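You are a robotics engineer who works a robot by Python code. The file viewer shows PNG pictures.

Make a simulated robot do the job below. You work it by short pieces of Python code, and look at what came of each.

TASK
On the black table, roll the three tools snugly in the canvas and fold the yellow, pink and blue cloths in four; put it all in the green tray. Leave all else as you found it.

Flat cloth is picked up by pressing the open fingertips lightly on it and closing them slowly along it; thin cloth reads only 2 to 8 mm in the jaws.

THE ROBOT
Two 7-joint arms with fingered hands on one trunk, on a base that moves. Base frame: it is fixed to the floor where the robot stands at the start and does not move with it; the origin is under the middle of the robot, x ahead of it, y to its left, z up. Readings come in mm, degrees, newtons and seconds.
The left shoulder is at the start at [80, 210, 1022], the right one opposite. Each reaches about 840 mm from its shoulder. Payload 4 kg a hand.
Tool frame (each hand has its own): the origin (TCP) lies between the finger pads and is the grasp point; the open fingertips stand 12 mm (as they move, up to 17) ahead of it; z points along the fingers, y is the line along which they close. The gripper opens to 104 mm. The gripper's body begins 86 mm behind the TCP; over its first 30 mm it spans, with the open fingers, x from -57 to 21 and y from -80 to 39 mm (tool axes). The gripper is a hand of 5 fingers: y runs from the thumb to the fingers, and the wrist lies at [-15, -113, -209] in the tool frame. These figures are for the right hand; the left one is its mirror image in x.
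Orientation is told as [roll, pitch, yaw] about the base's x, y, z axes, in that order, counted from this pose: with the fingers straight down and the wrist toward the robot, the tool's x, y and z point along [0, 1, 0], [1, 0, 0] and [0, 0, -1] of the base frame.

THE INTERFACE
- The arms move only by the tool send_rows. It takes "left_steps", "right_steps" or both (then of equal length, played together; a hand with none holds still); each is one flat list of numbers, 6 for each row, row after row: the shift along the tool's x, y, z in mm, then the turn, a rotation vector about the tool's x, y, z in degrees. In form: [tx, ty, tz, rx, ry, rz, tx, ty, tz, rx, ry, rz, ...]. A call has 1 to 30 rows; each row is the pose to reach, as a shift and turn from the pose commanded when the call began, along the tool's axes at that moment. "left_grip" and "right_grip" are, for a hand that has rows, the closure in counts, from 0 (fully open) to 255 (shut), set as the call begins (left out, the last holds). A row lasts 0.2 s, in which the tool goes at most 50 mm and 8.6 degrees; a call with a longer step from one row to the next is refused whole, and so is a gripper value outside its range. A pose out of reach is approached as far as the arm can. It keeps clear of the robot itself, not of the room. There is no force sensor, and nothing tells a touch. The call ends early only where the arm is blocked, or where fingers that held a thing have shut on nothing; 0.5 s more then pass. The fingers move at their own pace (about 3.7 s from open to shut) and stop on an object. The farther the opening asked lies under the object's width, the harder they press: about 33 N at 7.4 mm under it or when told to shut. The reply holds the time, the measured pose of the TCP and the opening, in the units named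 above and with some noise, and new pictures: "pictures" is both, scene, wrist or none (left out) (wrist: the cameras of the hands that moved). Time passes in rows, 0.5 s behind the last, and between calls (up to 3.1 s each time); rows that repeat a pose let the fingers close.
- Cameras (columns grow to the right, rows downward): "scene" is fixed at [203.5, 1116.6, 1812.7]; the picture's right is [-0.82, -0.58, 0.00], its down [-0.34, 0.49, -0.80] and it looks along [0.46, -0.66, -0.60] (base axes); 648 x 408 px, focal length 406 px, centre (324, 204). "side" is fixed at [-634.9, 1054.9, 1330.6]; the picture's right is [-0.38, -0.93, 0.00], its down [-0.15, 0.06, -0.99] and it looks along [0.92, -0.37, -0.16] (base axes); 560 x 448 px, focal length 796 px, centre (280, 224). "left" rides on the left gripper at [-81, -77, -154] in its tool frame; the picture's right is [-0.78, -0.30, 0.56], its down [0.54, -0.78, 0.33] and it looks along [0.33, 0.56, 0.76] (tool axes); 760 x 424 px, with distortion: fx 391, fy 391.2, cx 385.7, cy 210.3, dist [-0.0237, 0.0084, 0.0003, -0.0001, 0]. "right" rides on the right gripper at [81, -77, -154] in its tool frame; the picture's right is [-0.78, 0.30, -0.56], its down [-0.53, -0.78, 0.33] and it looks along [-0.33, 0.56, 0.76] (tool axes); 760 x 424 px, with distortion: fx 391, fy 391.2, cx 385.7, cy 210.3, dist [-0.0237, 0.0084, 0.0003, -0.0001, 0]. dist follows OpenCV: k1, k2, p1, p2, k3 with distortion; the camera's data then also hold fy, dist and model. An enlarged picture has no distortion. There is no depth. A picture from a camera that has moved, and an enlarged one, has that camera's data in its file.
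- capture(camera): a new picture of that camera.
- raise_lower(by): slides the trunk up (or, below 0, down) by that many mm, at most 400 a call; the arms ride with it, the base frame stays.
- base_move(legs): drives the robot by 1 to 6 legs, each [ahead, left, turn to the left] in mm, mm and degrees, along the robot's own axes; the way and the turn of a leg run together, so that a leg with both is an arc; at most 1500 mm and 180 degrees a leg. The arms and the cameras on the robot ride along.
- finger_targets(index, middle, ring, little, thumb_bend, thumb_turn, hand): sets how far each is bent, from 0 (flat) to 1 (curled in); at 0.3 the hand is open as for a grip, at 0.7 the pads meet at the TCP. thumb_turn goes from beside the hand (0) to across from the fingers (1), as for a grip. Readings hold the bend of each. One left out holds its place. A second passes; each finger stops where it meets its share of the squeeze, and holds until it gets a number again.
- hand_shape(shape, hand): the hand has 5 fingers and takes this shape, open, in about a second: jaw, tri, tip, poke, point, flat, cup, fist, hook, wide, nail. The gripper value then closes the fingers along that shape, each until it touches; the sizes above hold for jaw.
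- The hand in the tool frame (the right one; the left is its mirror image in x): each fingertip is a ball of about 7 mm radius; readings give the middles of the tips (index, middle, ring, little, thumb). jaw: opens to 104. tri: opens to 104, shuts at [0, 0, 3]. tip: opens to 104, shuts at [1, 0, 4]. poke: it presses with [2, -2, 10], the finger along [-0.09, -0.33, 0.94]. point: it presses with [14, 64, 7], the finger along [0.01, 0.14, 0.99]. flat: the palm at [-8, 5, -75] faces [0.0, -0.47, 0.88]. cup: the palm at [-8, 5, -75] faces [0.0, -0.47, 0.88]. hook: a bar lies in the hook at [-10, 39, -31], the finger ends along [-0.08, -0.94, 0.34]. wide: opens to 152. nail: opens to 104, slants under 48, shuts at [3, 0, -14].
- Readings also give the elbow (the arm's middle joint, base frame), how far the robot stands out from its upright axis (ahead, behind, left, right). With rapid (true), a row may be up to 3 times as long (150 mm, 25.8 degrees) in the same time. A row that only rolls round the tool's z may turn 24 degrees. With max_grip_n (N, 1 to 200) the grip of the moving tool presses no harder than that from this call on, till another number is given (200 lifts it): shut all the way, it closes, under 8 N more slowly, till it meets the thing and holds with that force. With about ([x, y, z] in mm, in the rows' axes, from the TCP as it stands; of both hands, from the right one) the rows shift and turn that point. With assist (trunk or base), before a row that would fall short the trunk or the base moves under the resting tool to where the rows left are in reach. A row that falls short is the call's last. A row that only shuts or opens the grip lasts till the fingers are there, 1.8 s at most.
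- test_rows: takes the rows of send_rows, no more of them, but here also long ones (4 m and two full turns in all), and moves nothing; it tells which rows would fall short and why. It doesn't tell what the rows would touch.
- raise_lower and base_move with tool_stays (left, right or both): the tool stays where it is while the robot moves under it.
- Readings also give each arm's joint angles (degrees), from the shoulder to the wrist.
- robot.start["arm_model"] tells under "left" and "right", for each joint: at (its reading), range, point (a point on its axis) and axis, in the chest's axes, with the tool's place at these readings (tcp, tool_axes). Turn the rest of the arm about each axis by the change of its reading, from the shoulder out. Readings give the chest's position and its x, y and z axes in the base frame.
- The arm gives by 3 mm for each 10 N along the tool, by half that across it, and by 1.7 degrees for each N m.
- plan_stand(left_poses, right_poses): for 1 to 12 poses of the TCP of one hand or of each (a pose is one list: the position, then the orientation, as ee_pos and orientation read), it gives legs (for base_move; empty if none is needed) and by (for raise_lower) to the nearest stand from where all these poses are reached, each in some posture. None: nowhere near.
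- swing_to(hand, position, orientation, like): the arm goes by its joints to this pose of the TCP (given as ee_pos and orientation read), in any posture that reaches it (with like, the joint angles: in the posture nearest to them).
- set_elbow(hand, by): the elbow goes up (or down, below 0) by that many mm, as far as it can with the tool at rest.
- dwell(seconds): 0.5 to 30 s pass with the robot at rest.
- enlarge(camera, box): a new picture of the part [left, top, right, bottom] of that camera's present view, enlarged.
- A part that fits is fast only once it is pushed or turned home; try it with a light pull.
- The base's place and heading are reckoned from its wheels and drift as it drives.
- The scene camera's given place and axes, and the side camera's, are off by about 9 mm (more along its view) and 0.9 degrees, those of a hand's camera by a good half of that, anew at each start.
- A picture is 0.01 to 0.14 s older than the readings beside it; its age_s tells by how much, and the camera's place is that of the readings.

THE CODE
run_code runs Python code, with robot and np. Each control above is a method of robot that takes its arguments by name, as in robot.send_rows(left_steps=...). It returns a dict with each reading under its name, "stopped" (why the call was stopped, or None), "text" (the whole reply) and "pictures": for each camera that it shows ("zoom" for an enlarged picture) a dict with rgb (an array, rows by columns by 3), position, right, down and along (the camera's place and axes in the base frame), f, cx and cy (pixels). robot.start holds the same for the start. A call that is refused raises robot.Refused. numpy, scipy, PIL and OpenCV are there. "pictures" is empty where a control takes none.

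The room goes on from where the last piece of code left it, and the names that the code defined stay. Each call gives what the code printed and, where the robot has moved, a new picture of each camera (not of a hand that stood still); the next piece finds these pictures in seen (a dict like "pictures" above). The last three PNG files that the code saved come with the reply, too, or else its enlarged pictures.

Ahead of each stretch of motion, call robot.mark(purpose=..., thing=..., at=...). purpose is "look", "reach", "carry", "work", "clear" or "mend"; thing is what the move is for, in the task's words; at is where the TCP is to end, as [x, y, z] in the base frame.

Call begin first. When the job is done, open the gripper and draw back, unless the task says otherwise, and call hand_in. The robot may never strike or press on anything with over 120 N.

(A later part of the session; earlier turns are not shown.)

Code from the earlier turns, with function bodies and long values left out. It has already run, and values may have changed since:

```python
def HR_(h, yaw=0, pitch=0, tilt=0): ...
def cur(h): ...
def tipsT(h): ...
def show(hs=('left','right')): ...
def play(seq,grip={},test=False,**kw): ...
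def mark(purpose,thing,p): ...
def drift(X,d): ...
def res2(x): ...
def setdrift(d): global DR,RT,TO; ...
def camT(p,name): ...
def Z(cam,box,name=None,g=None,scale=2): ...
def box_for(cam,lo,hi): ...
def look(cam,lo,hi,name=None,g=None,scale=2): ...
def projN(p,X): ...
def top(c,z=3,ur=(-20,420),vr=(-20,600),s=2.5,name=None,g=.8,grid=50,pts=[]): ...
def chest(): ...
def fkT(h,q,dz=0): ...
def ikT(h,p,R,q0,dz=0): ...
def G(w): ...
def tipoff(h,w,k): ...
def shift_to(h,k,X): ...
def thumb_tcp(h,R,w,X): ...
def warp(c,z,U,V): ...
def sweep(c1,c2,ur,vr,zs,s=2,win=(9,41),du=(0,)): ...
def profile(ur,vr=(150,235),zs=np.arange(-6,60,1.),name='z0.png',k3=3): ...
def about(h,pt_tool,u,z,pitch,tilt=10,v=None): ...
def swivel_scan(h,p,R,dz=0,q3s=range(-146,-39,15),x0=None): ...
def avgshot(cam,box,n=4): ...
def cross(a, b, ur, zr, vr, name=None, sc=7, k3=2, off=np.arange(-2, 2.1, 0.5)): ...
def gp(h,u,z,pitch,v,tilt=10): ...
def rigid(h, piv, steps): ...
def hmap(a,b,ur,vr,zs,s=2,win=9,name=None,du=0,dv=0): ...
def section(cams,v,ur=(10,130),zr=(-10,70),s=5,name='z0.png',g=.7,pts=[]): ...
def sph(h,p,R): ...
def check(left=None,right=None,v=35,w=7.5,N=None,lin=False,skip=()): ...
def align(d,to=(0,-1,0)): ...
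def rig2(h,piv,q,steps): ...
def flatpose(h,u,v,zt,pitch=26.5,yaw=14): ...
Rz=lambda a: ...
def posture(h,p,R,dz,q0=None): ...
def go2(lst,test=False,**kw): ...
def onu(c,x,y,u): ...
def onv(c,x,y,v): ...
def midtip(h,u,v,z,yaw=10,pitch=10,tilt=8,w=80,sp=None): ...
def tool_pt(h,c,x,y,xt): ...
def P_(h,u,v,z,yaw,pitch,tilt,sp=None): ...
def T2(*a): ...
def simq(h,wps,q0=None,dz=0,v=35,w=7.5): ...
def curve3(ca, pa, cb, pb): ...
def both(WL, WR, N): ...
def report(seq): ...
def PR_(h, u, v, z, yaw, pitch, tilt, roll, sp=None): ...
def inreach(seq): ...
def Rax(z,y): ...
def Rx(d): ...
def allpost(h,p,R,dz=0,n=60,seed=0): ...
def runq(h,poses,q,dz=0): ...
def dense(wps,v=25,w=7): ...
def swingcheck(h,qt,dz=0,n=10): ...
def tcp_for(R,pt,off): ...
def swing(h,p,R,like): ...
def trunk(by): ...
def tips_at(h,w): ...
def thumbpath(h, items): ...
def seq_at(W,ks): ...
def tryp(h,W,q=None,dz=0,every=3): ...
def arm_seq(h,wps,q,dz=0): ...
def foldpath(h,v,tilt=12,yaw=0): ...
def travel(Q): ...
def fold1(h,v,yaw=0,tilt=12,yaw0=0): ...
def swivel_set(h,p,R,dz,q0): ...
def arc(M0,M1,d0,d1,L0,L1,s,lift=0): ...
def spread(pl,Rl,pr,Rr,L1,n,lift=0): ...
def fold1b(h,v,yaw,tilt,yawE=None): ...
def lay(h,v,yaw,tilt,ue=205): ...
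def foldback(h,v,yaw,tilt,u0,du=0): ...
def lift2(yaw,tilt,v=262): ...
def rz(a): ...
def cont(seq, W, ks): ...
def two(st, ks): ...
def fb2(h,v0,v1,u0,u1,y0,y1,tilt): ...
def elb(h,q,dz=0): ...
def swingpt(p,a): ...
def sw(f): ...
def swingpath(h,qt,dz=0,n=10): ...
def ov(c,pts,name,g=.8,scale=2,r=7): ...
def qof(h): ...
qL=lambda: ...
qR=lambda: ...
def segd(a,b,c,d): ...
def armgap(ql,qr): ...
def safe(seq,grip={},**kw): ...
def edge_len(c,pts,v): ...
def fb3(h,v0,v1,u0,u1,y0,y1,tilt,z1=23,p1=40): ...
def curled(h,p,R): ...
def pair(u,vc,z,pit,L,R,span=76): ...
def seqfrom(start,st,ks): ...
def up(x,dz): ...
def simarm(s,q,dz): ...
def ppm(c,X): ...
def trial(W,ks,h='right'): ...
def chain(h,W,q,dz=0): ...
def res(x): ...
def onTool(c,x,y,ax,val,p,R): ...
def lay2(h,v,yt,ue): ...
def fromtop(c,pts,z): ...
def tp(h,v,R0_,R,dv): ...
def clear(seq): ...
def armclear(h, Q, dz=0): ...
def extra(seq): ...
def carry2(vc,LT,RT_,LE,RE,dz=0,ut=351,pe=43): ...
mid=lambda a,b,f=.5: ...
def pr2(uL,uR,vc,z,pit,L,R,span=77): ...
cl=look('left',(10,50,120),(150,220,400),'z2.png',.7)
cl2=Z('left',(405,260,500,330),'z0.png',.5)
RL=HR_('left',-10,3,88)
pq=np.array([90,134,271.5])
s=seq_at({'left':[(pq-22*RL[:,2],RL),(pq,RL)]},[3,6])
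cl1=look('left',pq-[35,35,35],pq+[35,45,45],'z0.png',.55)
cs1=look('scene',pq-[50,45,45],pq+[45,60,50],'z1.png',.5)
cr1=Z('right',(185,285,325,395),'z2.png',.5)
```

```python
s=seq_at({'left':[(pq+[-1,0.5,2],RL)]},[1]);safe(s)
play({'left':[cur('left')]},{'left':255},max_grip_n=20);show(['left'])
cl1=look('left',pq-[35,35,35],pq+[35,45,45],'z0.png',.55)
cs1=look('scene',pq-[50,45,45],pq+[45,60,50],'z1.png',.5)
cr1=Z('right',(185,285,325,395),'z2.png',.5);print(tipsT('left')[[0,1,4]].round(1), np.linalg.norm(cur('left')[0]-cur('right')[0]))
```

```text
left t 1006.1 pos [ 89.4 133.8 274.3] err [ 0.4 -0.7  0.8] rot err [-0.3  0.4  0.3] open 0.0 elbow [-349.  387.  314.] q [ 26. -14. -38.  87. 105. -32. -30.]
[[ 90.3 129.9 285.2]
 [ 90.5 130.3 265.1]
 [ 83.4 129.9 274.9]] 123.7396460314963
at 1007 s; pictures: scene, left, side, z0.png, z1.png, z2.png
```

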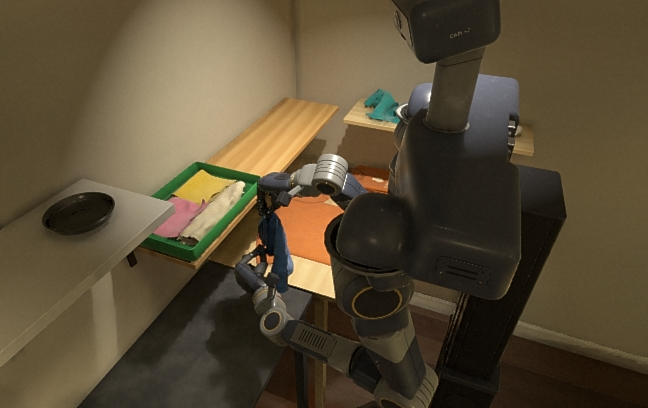

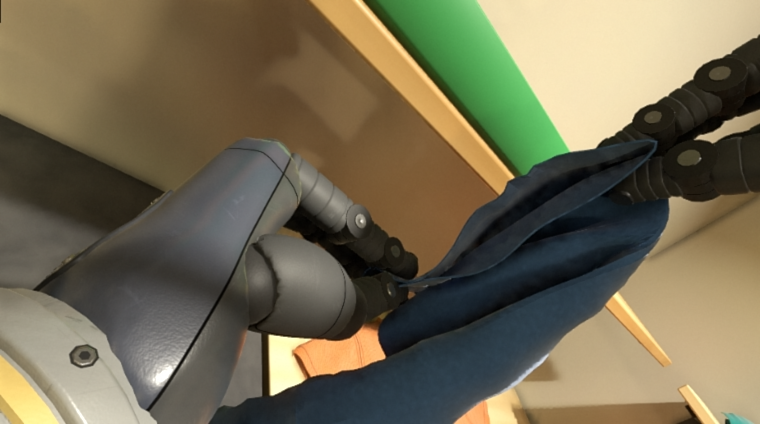

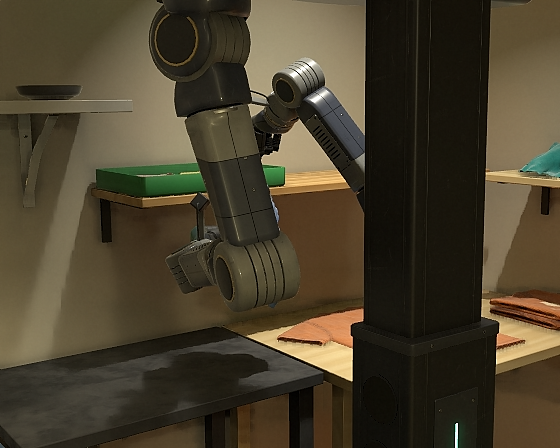

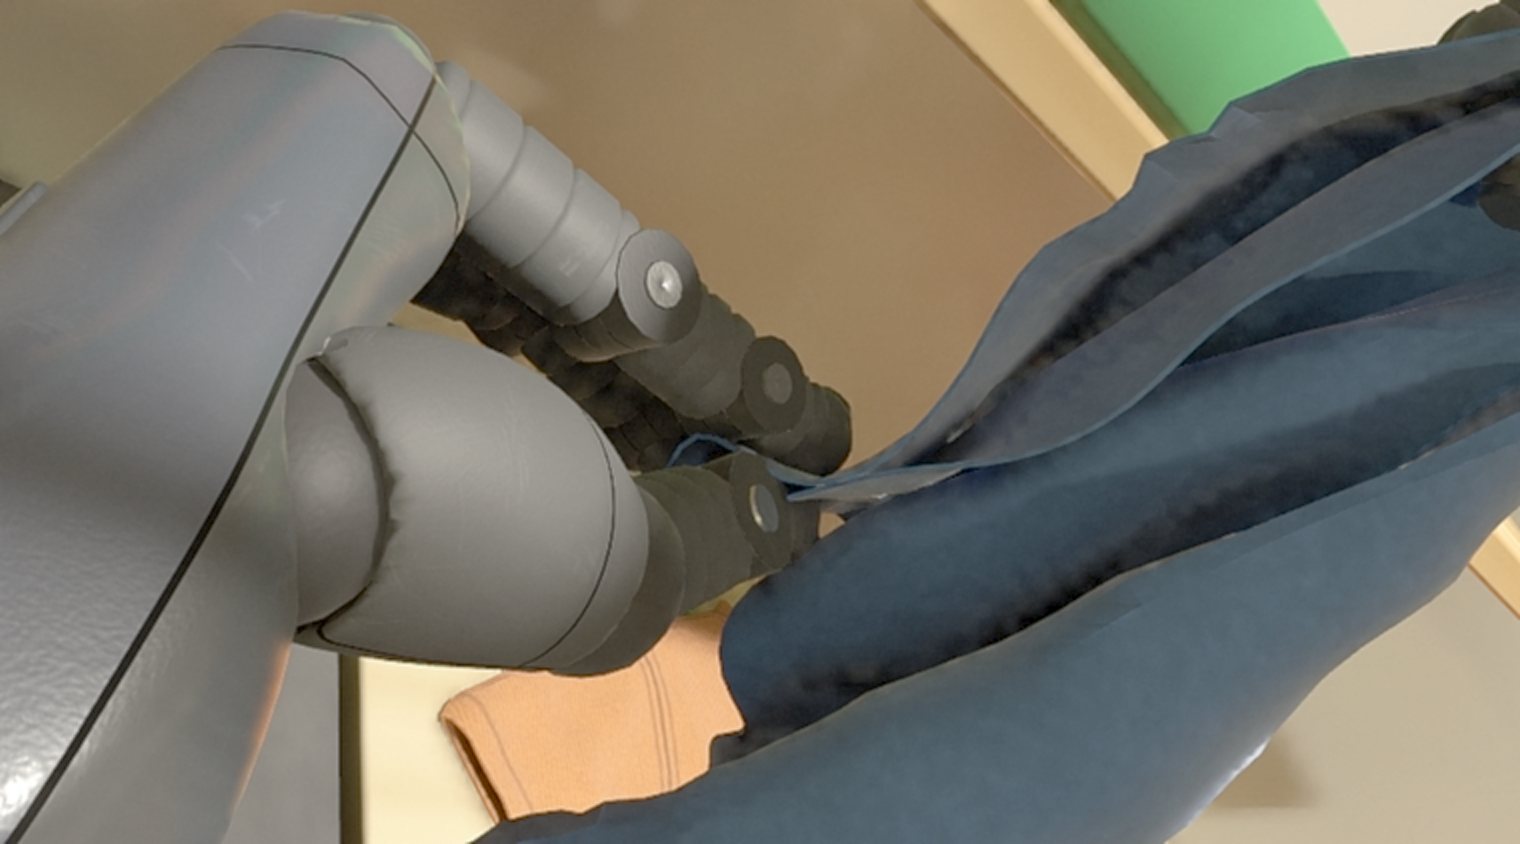

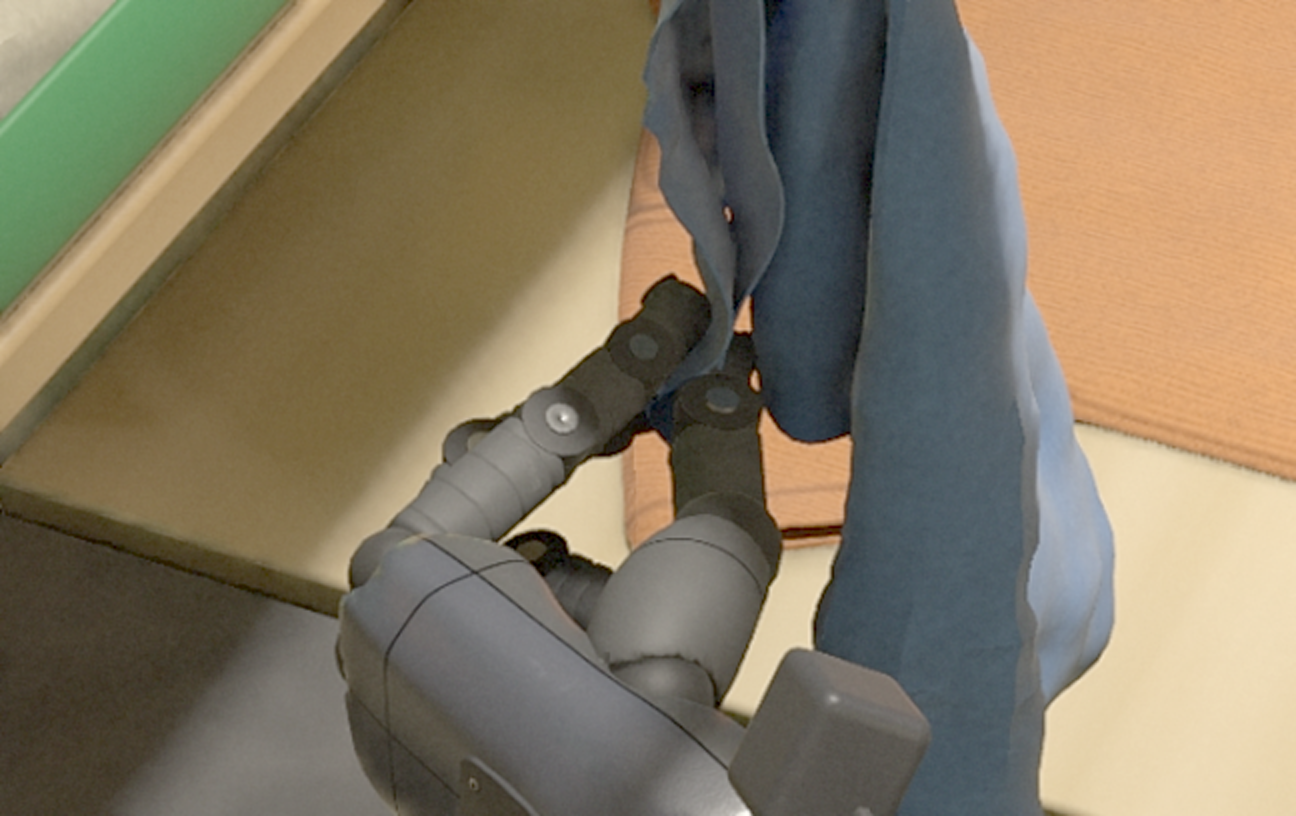

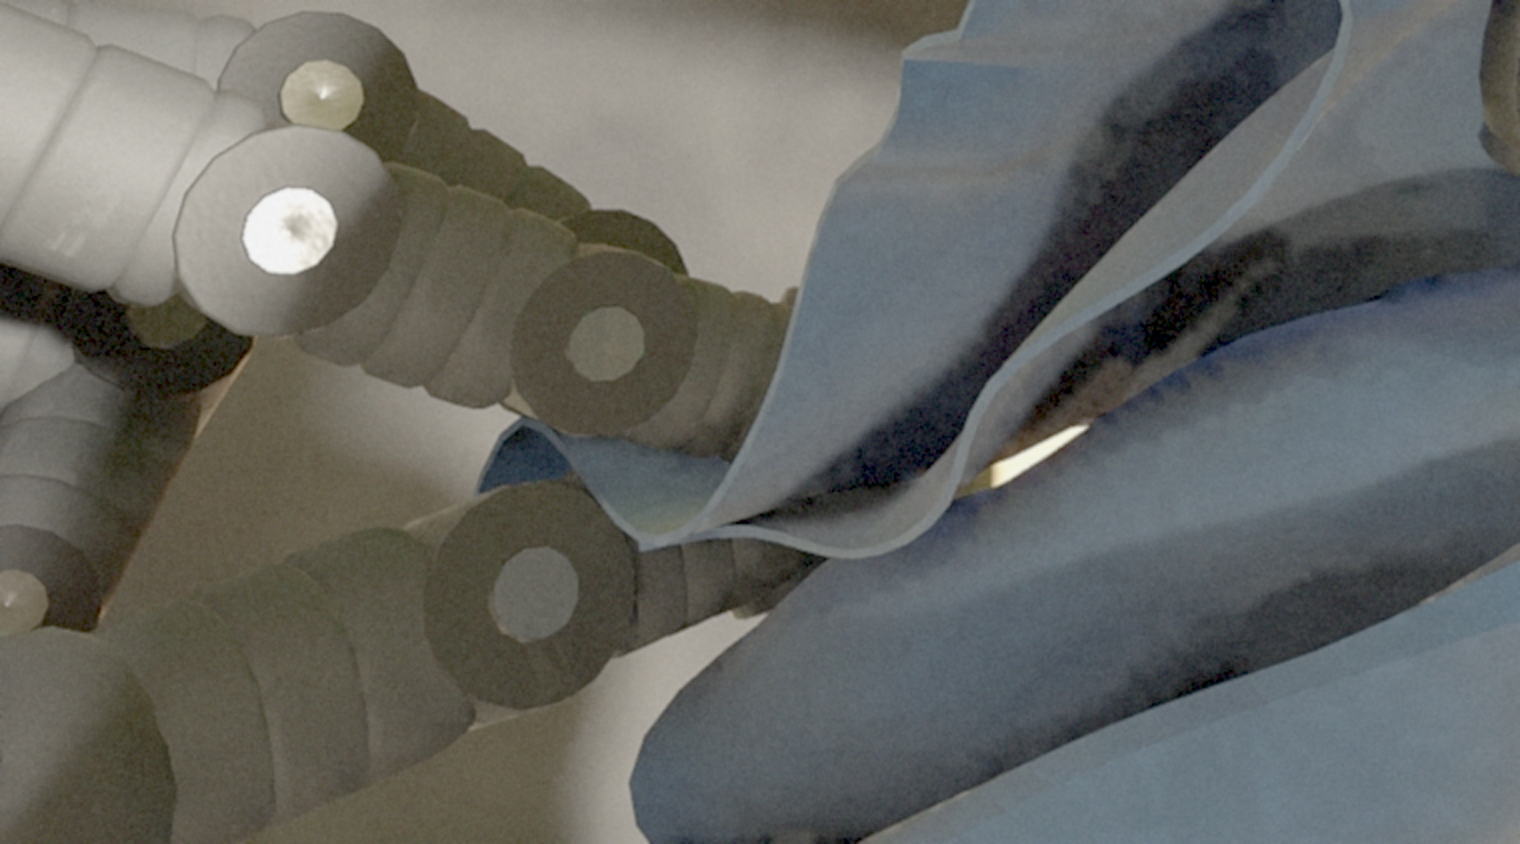

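```python
opts={'A':[((84,190,296,-8,6,62),(76,130,398,-8,16,8)),((80,262,345,-6,12,30),(74,155,382,6,15,18)),((80,322,380,-12,12,-6),(68,212,348,18,14,34)),((82,355,391,-22,8,-34),(62,258,322,24,12,52))],
      'B':[((84,190,296,-8,6,62),(76,130,398,-8,16,8)),((80,262,345,-6,12,30),(74,155,382,10,12,16)),((80,322,380,-12,12,-6),(68,212,348,28,8,28)),((82,355,391,-22,8,-34),(62,258,322,40,4,42))],
      'C':[((84,190,296,-8,6,62),(76,130,398,-10,16,10)),((80,262,345,-6,12,30),(74,155,382,0,15,22)),((80,322,380,-12,12,-6),(68,212,348,6,14,42)),((82,355,391,-22,8,-34),(62,258,322,8,12,62))]}
for k,o in opts.items():
    st=[(P_('left',*a),P_('right',*b)) for a,b in o]
    s=two(st,[5,10,15,20]);print(k,inreach(s));report(s)
    q=simarm(s,{'left':qL(),'right':qR()},0)
    m=runq('right',s['right'],qR(),0);print([x[4:].round().tolist() for x in m[4][::3]])
    chain('right',[st[-1][1],P_('right',45,215,290,0,8,66),P_('right',50,230,200,-12,4,82),P_('right',90,335,160,-20,0,90)],q['right'])
```

```text
A True
rows 20 span 112 124 {'hands': (11, 15, (1, 0)), 'lshelf': (35, 5, 9), 'ltray': (37, 6, 9), 'rtray': (29, 19, 7), 'rshelf': (29, 19, 7)}
   left (2, np.float64(0.0), 150, 22) [ -45.   30.    7.  105.  -68. -113.    9.] [-174.  318.  332.]
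   right (13, np.float64(0.0), 241, 6) [-22.   3.  12. 105.  56. -67.  -3.] [-266.   -5.  301.]
[[-39.0, -98.0, 34.0], [-31.0, -97.0, 30.0], [-16.0, -92.0, 25.0], [3.0, -84.0, 18.0], [21.0, -76.0, 12.0], [37.0, -70.0, 5.0], [52.0, -68.0, -1.0]]
   (38, np.float64(0.0), 198, 7) [-18. -18.   8. 109.  70. -40.  -4.] [-371.  -42.  323.]
   (41, np.float64(0.0), 171, 14) [  0. -18. -11.  81. 122. -35. -52.] [-375.  -13.  323.]
   (2, np.float64(0.0), 173, 26) [ 70. -15. -88.  52. 155. -38. -86.] [-308.   59.  312.]
B True
rows 20 span 112 124 {'hands': (-19, 17, (1, 0)), 'lshelf': (35, 5, 9), 'ltray': (37, 6, 9), 'rtray': (15, 19, 7), 'rshelf': (18, 19, 7)}
   left (2, np.float64(0.0), 150, 22) [ -45.   30.    7.  105.  -68. -113.    9.] [-174.  318.  332.]
   right (14, np.float64(0.0), 269, 6) [-22.  18.  13.  98.  48. -90.  -5.] [-194.   25.  311.]
[[-39.0, -98.0, 34.0], [-31.0, -97.0, 30.0], [-14.0, -94.0, 23.0], [6.0, -91.0, 14.0], [22.0, -89.0, 6.0], [35.0, -88.0, 0.0], [45.0, -89.0, -4.0]]
   (30, np.float64(0.0), 201, 8) [-20. -19.   9. 109.  70. -39.  -3.] [-371.  -45.  324.]
   (41, np.float64(0.0), 172, 14) [ -1. -18. -11.  81. 123. -34. -52.] [-375.  -14.  323.]
   (2, np.float64(0.0), 175, 28) [ 70. -15. -88.  52. 155. -38. -86.] [-308.   59.  312.]
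C True
rows 20 span 112 124 {'hands': (16, 14, (0, 0)), 'lshelf': (35, 5, 9), 'ltray': (37, 6, 9), 'rtray': (43, 19, 7), 'rshelf': (42, 19, 7)}
   left (2, np.float64(0.0), 150, 22) [ -45.   30.    7.  105.  -68. -113.    9.] [-174.  318.  332.]
   right (13, np.float64(0.0), 220, 6) [-25.  -8.   9. 108.  59. -45.   3.] [-319.  -31.  307.]
[[-39.0, -98.0, 34.0], [-31.0, -97.0, 32.0], [-17.0, -91.0, 29.0], [-1.0, -81.0, 26.0], [17.0, -67.0, 23.0], [34.0, -55.0, 17.0], [52.0, -47.0, 8.0]]
   (38, np.float64(0.0), 204, 4) [-22. -19.  11. 109.  70. -38.  -3.] [-370.  -48.  324.]
   (40, np.float64(0.0), 175, 14) [ -2. -18. -10.  81. 124. -34. -53.] [-374.  -17.  323.]
   (2, np.float64(0.0), 176, 29) [ 70. -15. -88.  52. 155. -38. -86.] [-308.   59.  312.]
at 1007 s; pictures: scene, side
```

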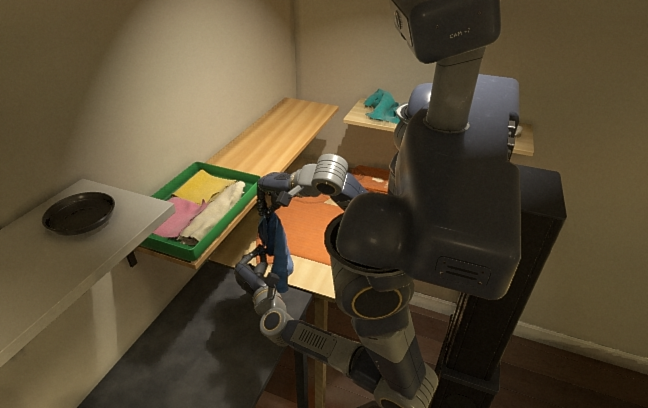

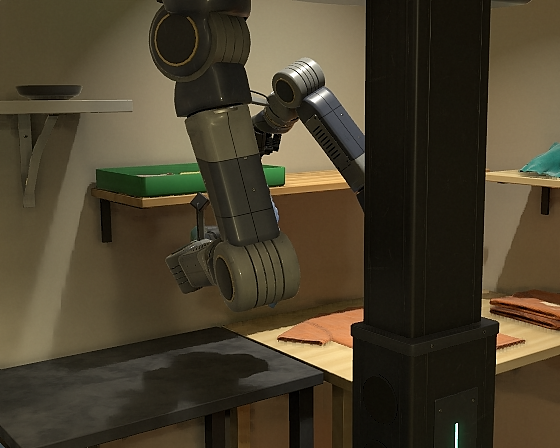

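```python
opts={'A':[((84,186,294,-8,6,64),(76,122,398,-8,16,8)),((80,250,342,-8,12,36),(74,142,382,6,15,18)),((80,300,378,-14,14,6),(68,190,348,16,14,34)),((82,328,390,-20,13,-16),(62,232,320,22,12,52))],
      'B':[((84,186,294,-8,6,64),(76,122,398,-8,16,8)),((80,250,342,-8,12,36),(74,142,382,8,13,18)),((80,300,378,-14,14,6),(66,190,345,22,10,34)),((82,328,390,-22,15,-12),(58,234,320,32,8,50))]}
for k,o in opts.items():
    st=[(P_('left',*a),P_('right',*b)) for a,b in o]
    s=two(st,[5,10,15,20]);print(k,inreach(s));report(s)
    q=simarm(s,{'left':qL(),'right':qR()},0)
    chain('right',[st[-1][1],P_('right',40,185,290,0,8,66),P_('right',45,195,200,-12,4,82),P_('right',85,285,160,-20,0,90)],q['right'])
```

```text
A True
rows 20 span 114 125 {'lshelf': (35, 5, 9), 'hands': (27, 19, (0, 0)), 'ltray': (38, 6, 9), 'rtray': (31, 19, 7), 'rshelf': (31, 19, 7)}
   left (2, np.float64(0.0), 149, 18) [ -32.   24.   -9.  116.  -52. -113.   23.] [-175.  359.  321.]
   right (12, np.float64(0.0), 234, 6) [-19.   1.  14. 106.  58. -69.  -5.] [-277.   -8.  302.]
   (37, np.float64(0.0), 187, 5) [-14. -20.  11. 109.  75. -46.  -8.] [-382.  -35.  327.]
   (43, np.float64(0.0), 163, 10) [  0. -20.  -4.  83. 117. -41. -47.] [-385.  -10.  327.]
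   (2, np.float64(0.0), 165, 21) [ 36.  -9. -58.  58. 162. -37. -83.] [-318.   11.  307.]
B True
rows 20 span 114 125 {'lshelf': (35, 5, 9), 'hands': (19, 19, (0, 0)), 'ltray': (38, 6, 9), 'rtray': (24, 19, 7), 'rshelf': (24, 19, 7)}
   left (2, np.float64(0.0), 149, 11) [ -26.   23.  -17.  118.  -49. -113.   29.] [-174.  375.  319.]
   right (13, np.float64(0.0), 253, 7) [-19.   9.  15. 101.  57. -83.  -7.] [-236.    7.  303.]
   (37, np.float64(0.0), 187, 7) [-14. -20.  11. 109.  75. -46.  -8.] [-382.  -35.  327.]
   (43, np.float64(0.0), 163, 10) [  1. -20.  -4.  83. 117. -41. -47.] [-385.   -9.  327.]
   (2, np.float64(0.0), 165, 21) [ 36.  -9. -58.  58. 162. -37. -83.] [-318.   11.  307.]
at 1007 s; pictures: scene, side
```

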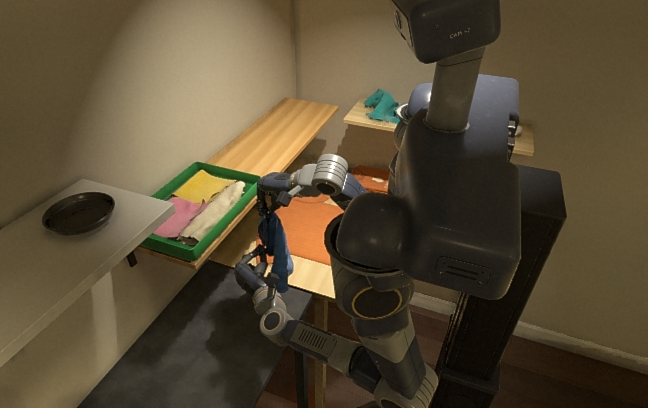

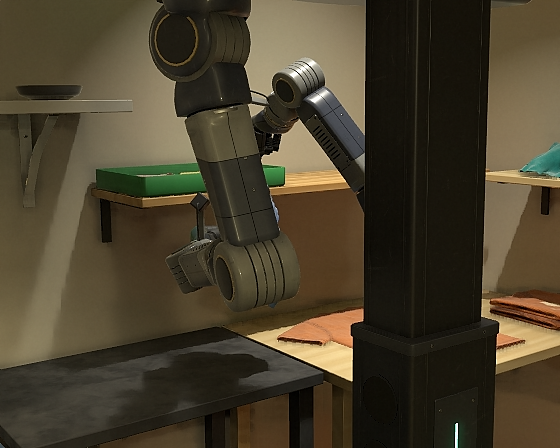

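```python
o=[((84,186,294,-8,6,64),(76,122,398,-8,16,8)),((80,248,341,-8,13,36),(74,142,382,7,14,18)),((80,298,376,-14,17,6),(66,190,345,19,12,34)),((82,328,388,-22,19,-15),(58,234,320,27,10,52))]
st=[(P_('left',*a),P_('right',*b)) for a,b in o]
s=two(st,[5,10,15,20]);report(s);simarm(s,{'left':qL(),'right':qR()},0)
mark('work','blue cloth: hand it over to the left hand',st[-1][0][0])
safe(s);show()
cs=look('scene',(0,180,60),(140,380,400),'z0.png',.55)
cd=look('side',(0,180,40),(140,380,400),'z1.png',.6)
cl=Z('left',(260,130,760,424),'z2.png',.55)
```

```text
rows 20 span 112 125 {'lshelf': (35, 5, 9), 'hands': (12, 19, (0, 0)), 'ltray': (38, 6, 9), 'rtray': (29, 19, 7), 'rshelf': (29, 19, 7)}
   left (2, np.float64(0.0), 149, 12) [ -20.   22.  -26.  117.  -53. -113.   32.] [-174.  388.  317.]
   right (13, np.float64(0.0), 243, 6) [-19.   5.  15. 104.  59. -76.  -6.] [-258.   -1.  301.]
left t 1011.4 pos [ 82.5 327.6 387.8] err [ 0.5 -0.4 -0.2] rot err [-0.1  0.3 -0. ] open 0.0 elbow [-165.  397.  321.] q [ -16.   23.  -32.  117.  -51. -115.   34.]
right t 1011.4 pos [ 58.  232.7 320.3] err [ 0.  -1.3  0.3] rot err [ 0.2  0.1 -0.1] open 0.0 elbow [-262.   -1.  303.] q [-18.   4.  14. 104.  60. -76.  -6.]
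at 1013 s; pictures: scene, right, left, side, z0.png, z1.png, z2.png
```

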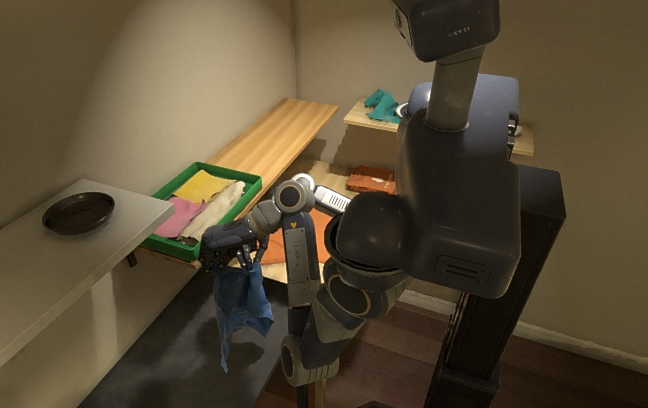

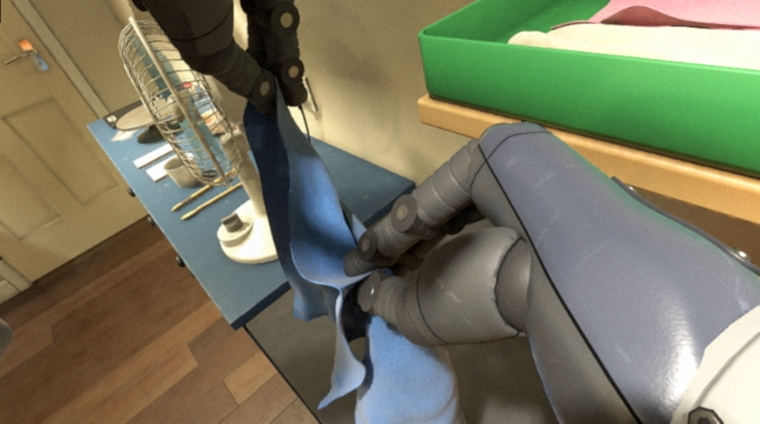

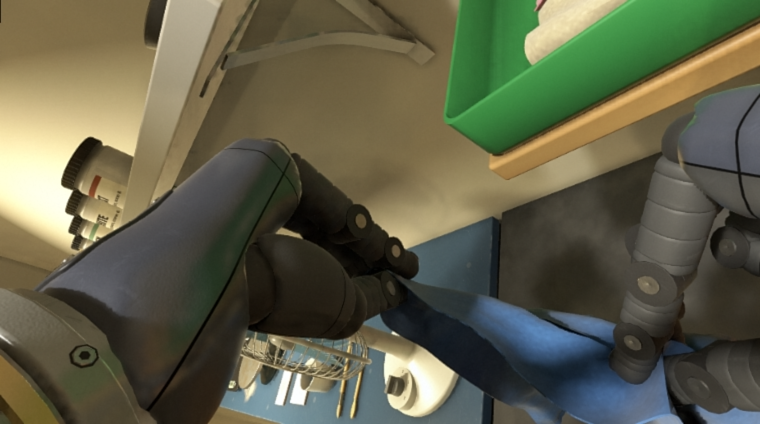

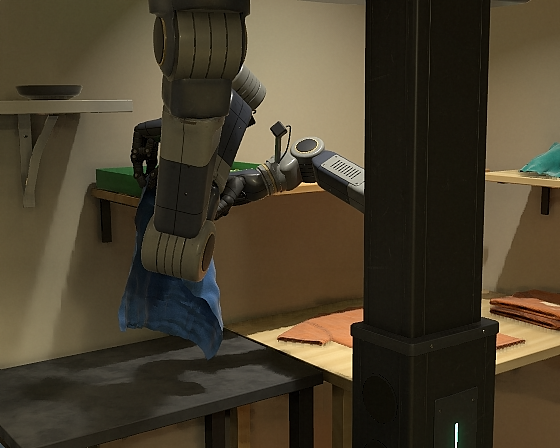

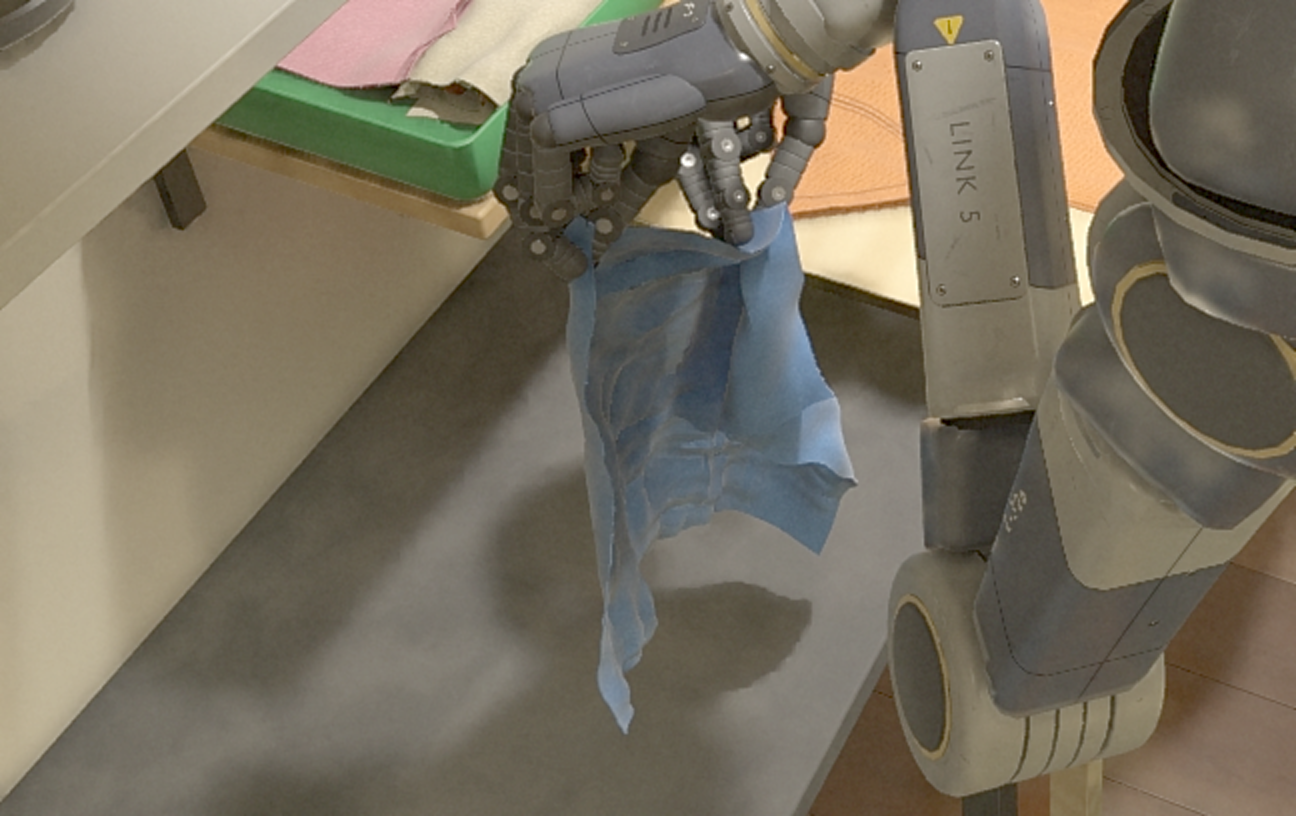

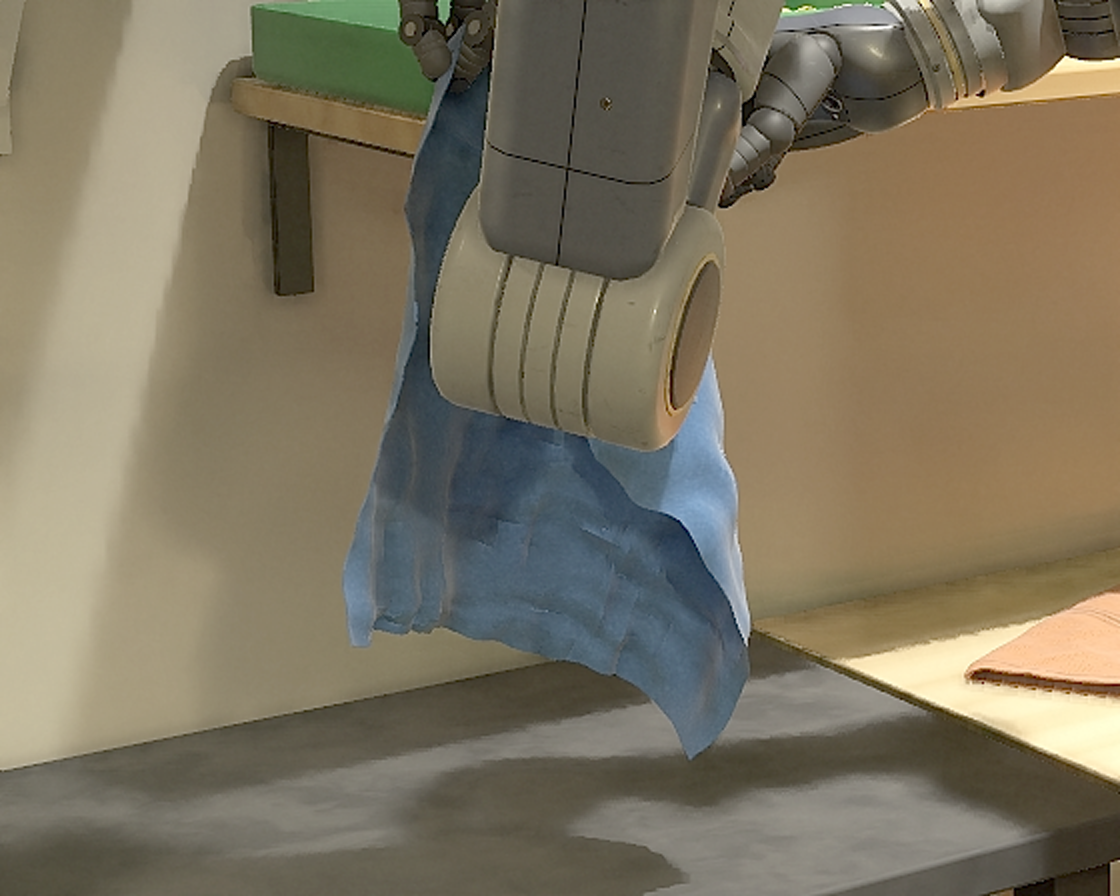

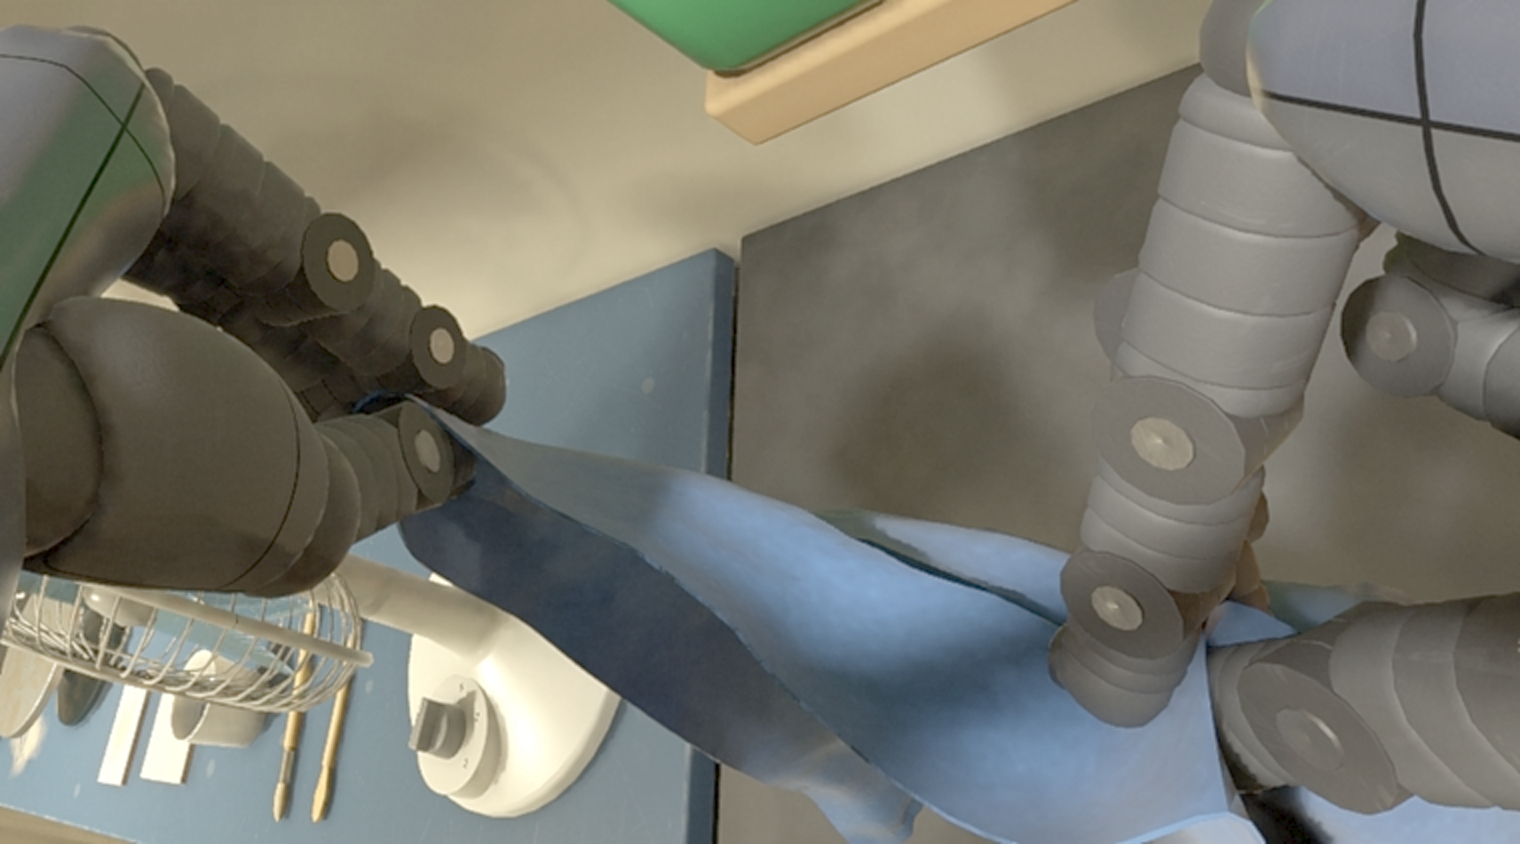

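```python
p0,R=cur('right')
W=[(p0-3*R[:,2],R),(p0-24*R[:,2],R),P_('right',42,175,300,8,8,62),P_('right',42,160,235,-10,6,74)]
s=trial(W,[3,6,10,15])
mark('clear','blue cloth: let its second corner fall free',W[-1][0])
safe(s,{'right':G(36)},max_grip_n=20);show(['right'])
cs=look('scene',(0,220,30),(140,400,330),'z0.png',.55)
cd=look('side',(0,220,20),(140,400,400),'z1.png',.6)
cr=Z('right',[0,0,760,424],'z2.png',.7)
```

```text
(34, np.float64(0.0), 161, 6) [[-18.0, 5.0, 14.0, 104.0, 59.0, -77.0, -6.0], [-16.0, 7.0, 16.0, 104.0, 60.0, -81.0, -5.0], [-12.0, -14.0, 16.0, 109.0, 71.0, -61.0, -7.0], [-4.0, -24.0, 5.0, 96.0, 98.0, -42.0, -31.0]]
rows 15 span 119 231 {'hands': (13, 3, (1, 0)), 'rshelf': (25, 5, 7), 'rtray': (22, 5, 7)}
max step 18.0
right t 1017.3 pos [ 42.2 159.4 235.5] err [ 0.2 -0.6  0.5] rot err [-0.1  0.1  0.1] open 38.2 elbow [-403.  -24.  337.] q [ -8. -24.   8.  97.  99. -41. -30.]
at 1018 s; pictures: scene, right, side, z0.png, z1.png, z2.png
```

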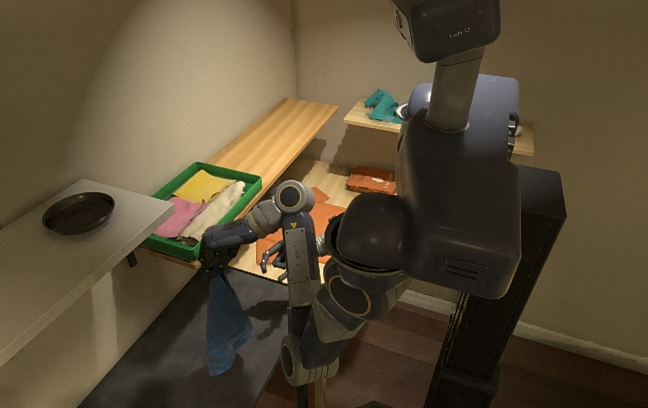

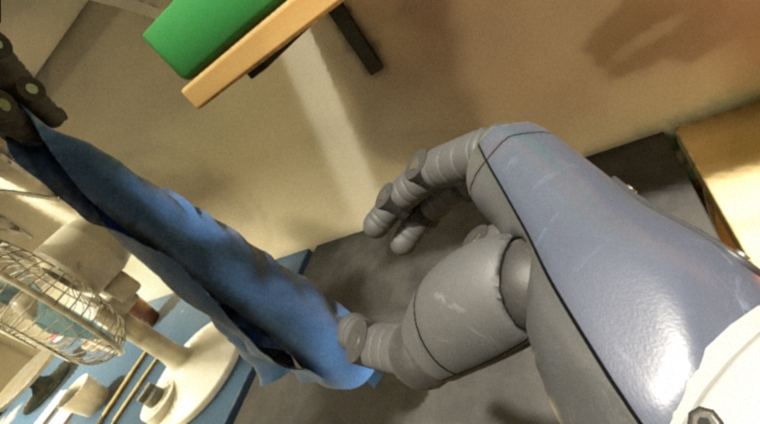

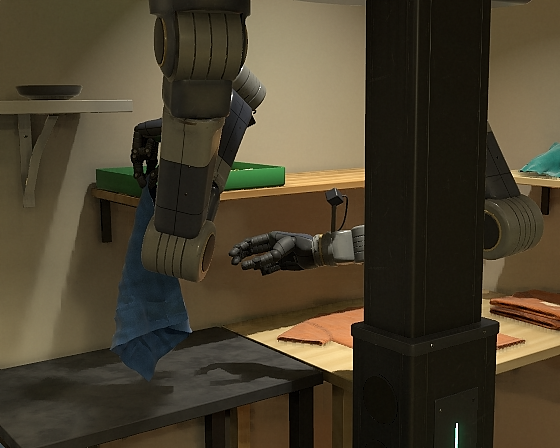

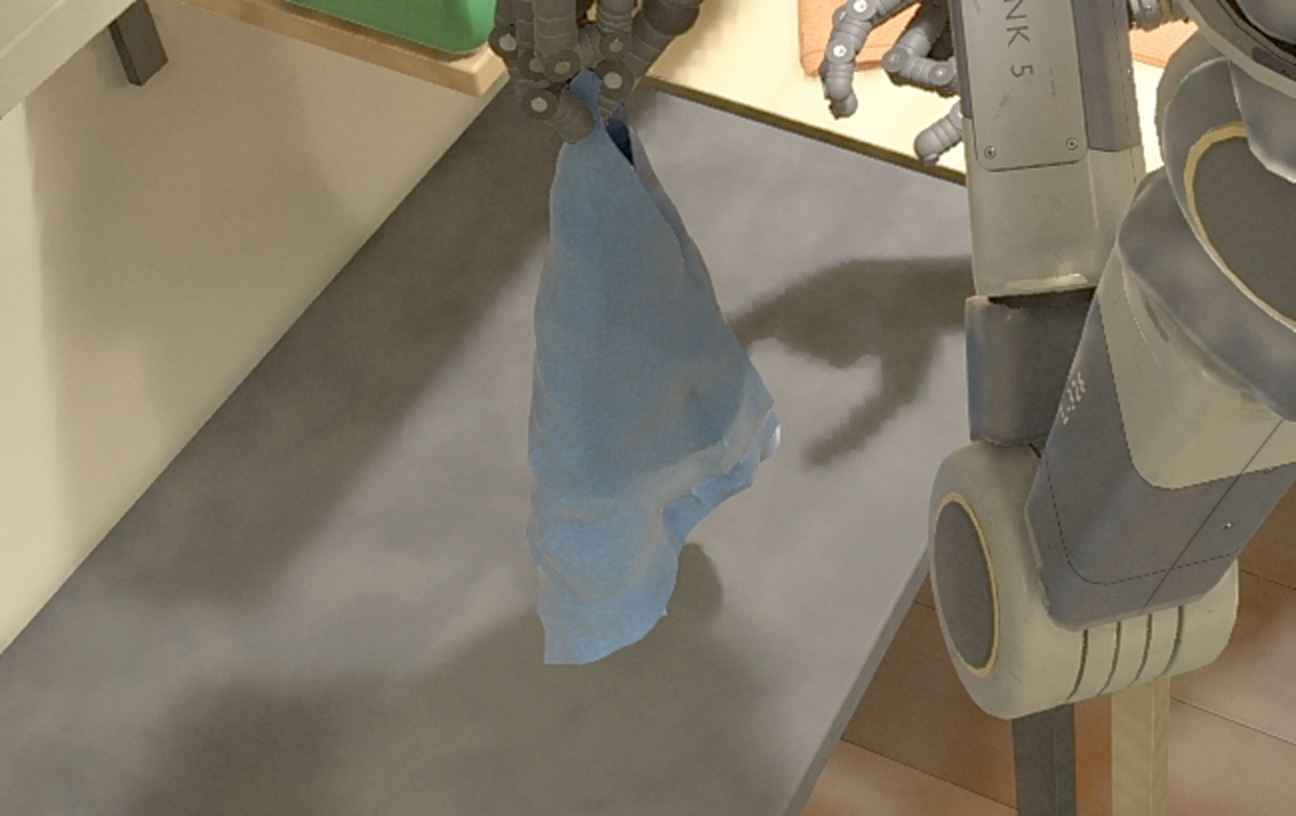

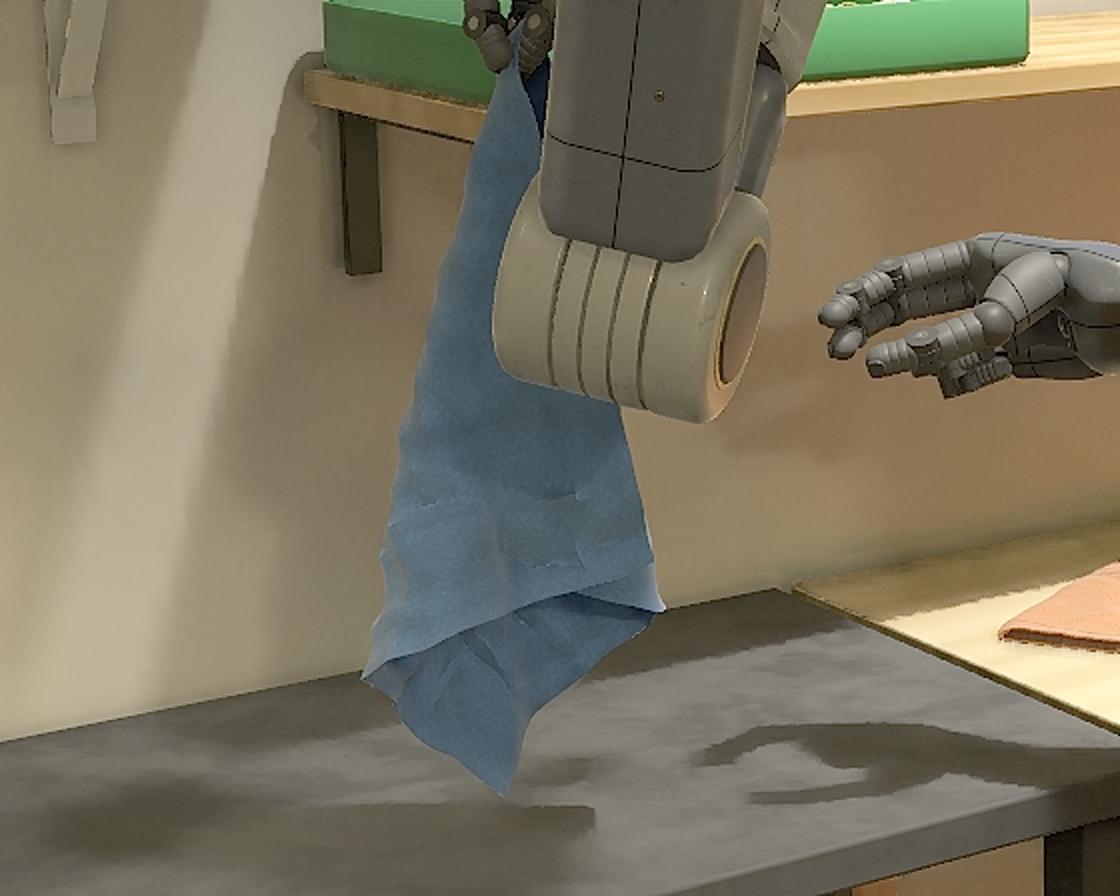

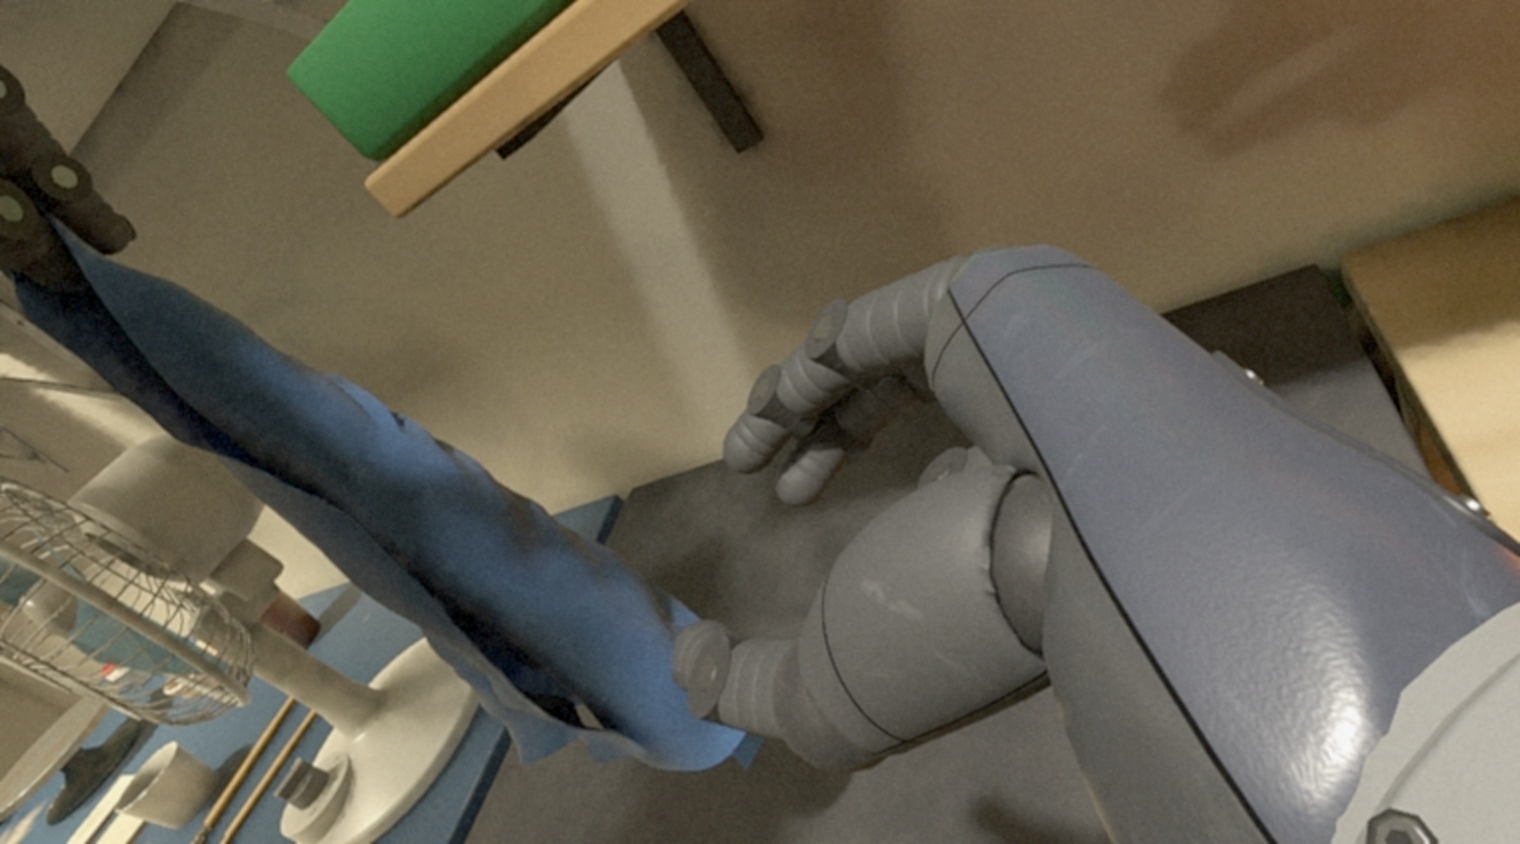

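```python
cs=look('scene',(10,250,60),(130,400,230),'z0.png',.5)
cd=look('side',(10,250,30),(130,400,230),'z1.png',.55)
cr=Z('right',[150,230,420,424],'z2.png',.6)
```

```text
at 1020 s; pictures: z0.png, z1.png, z2.png
```

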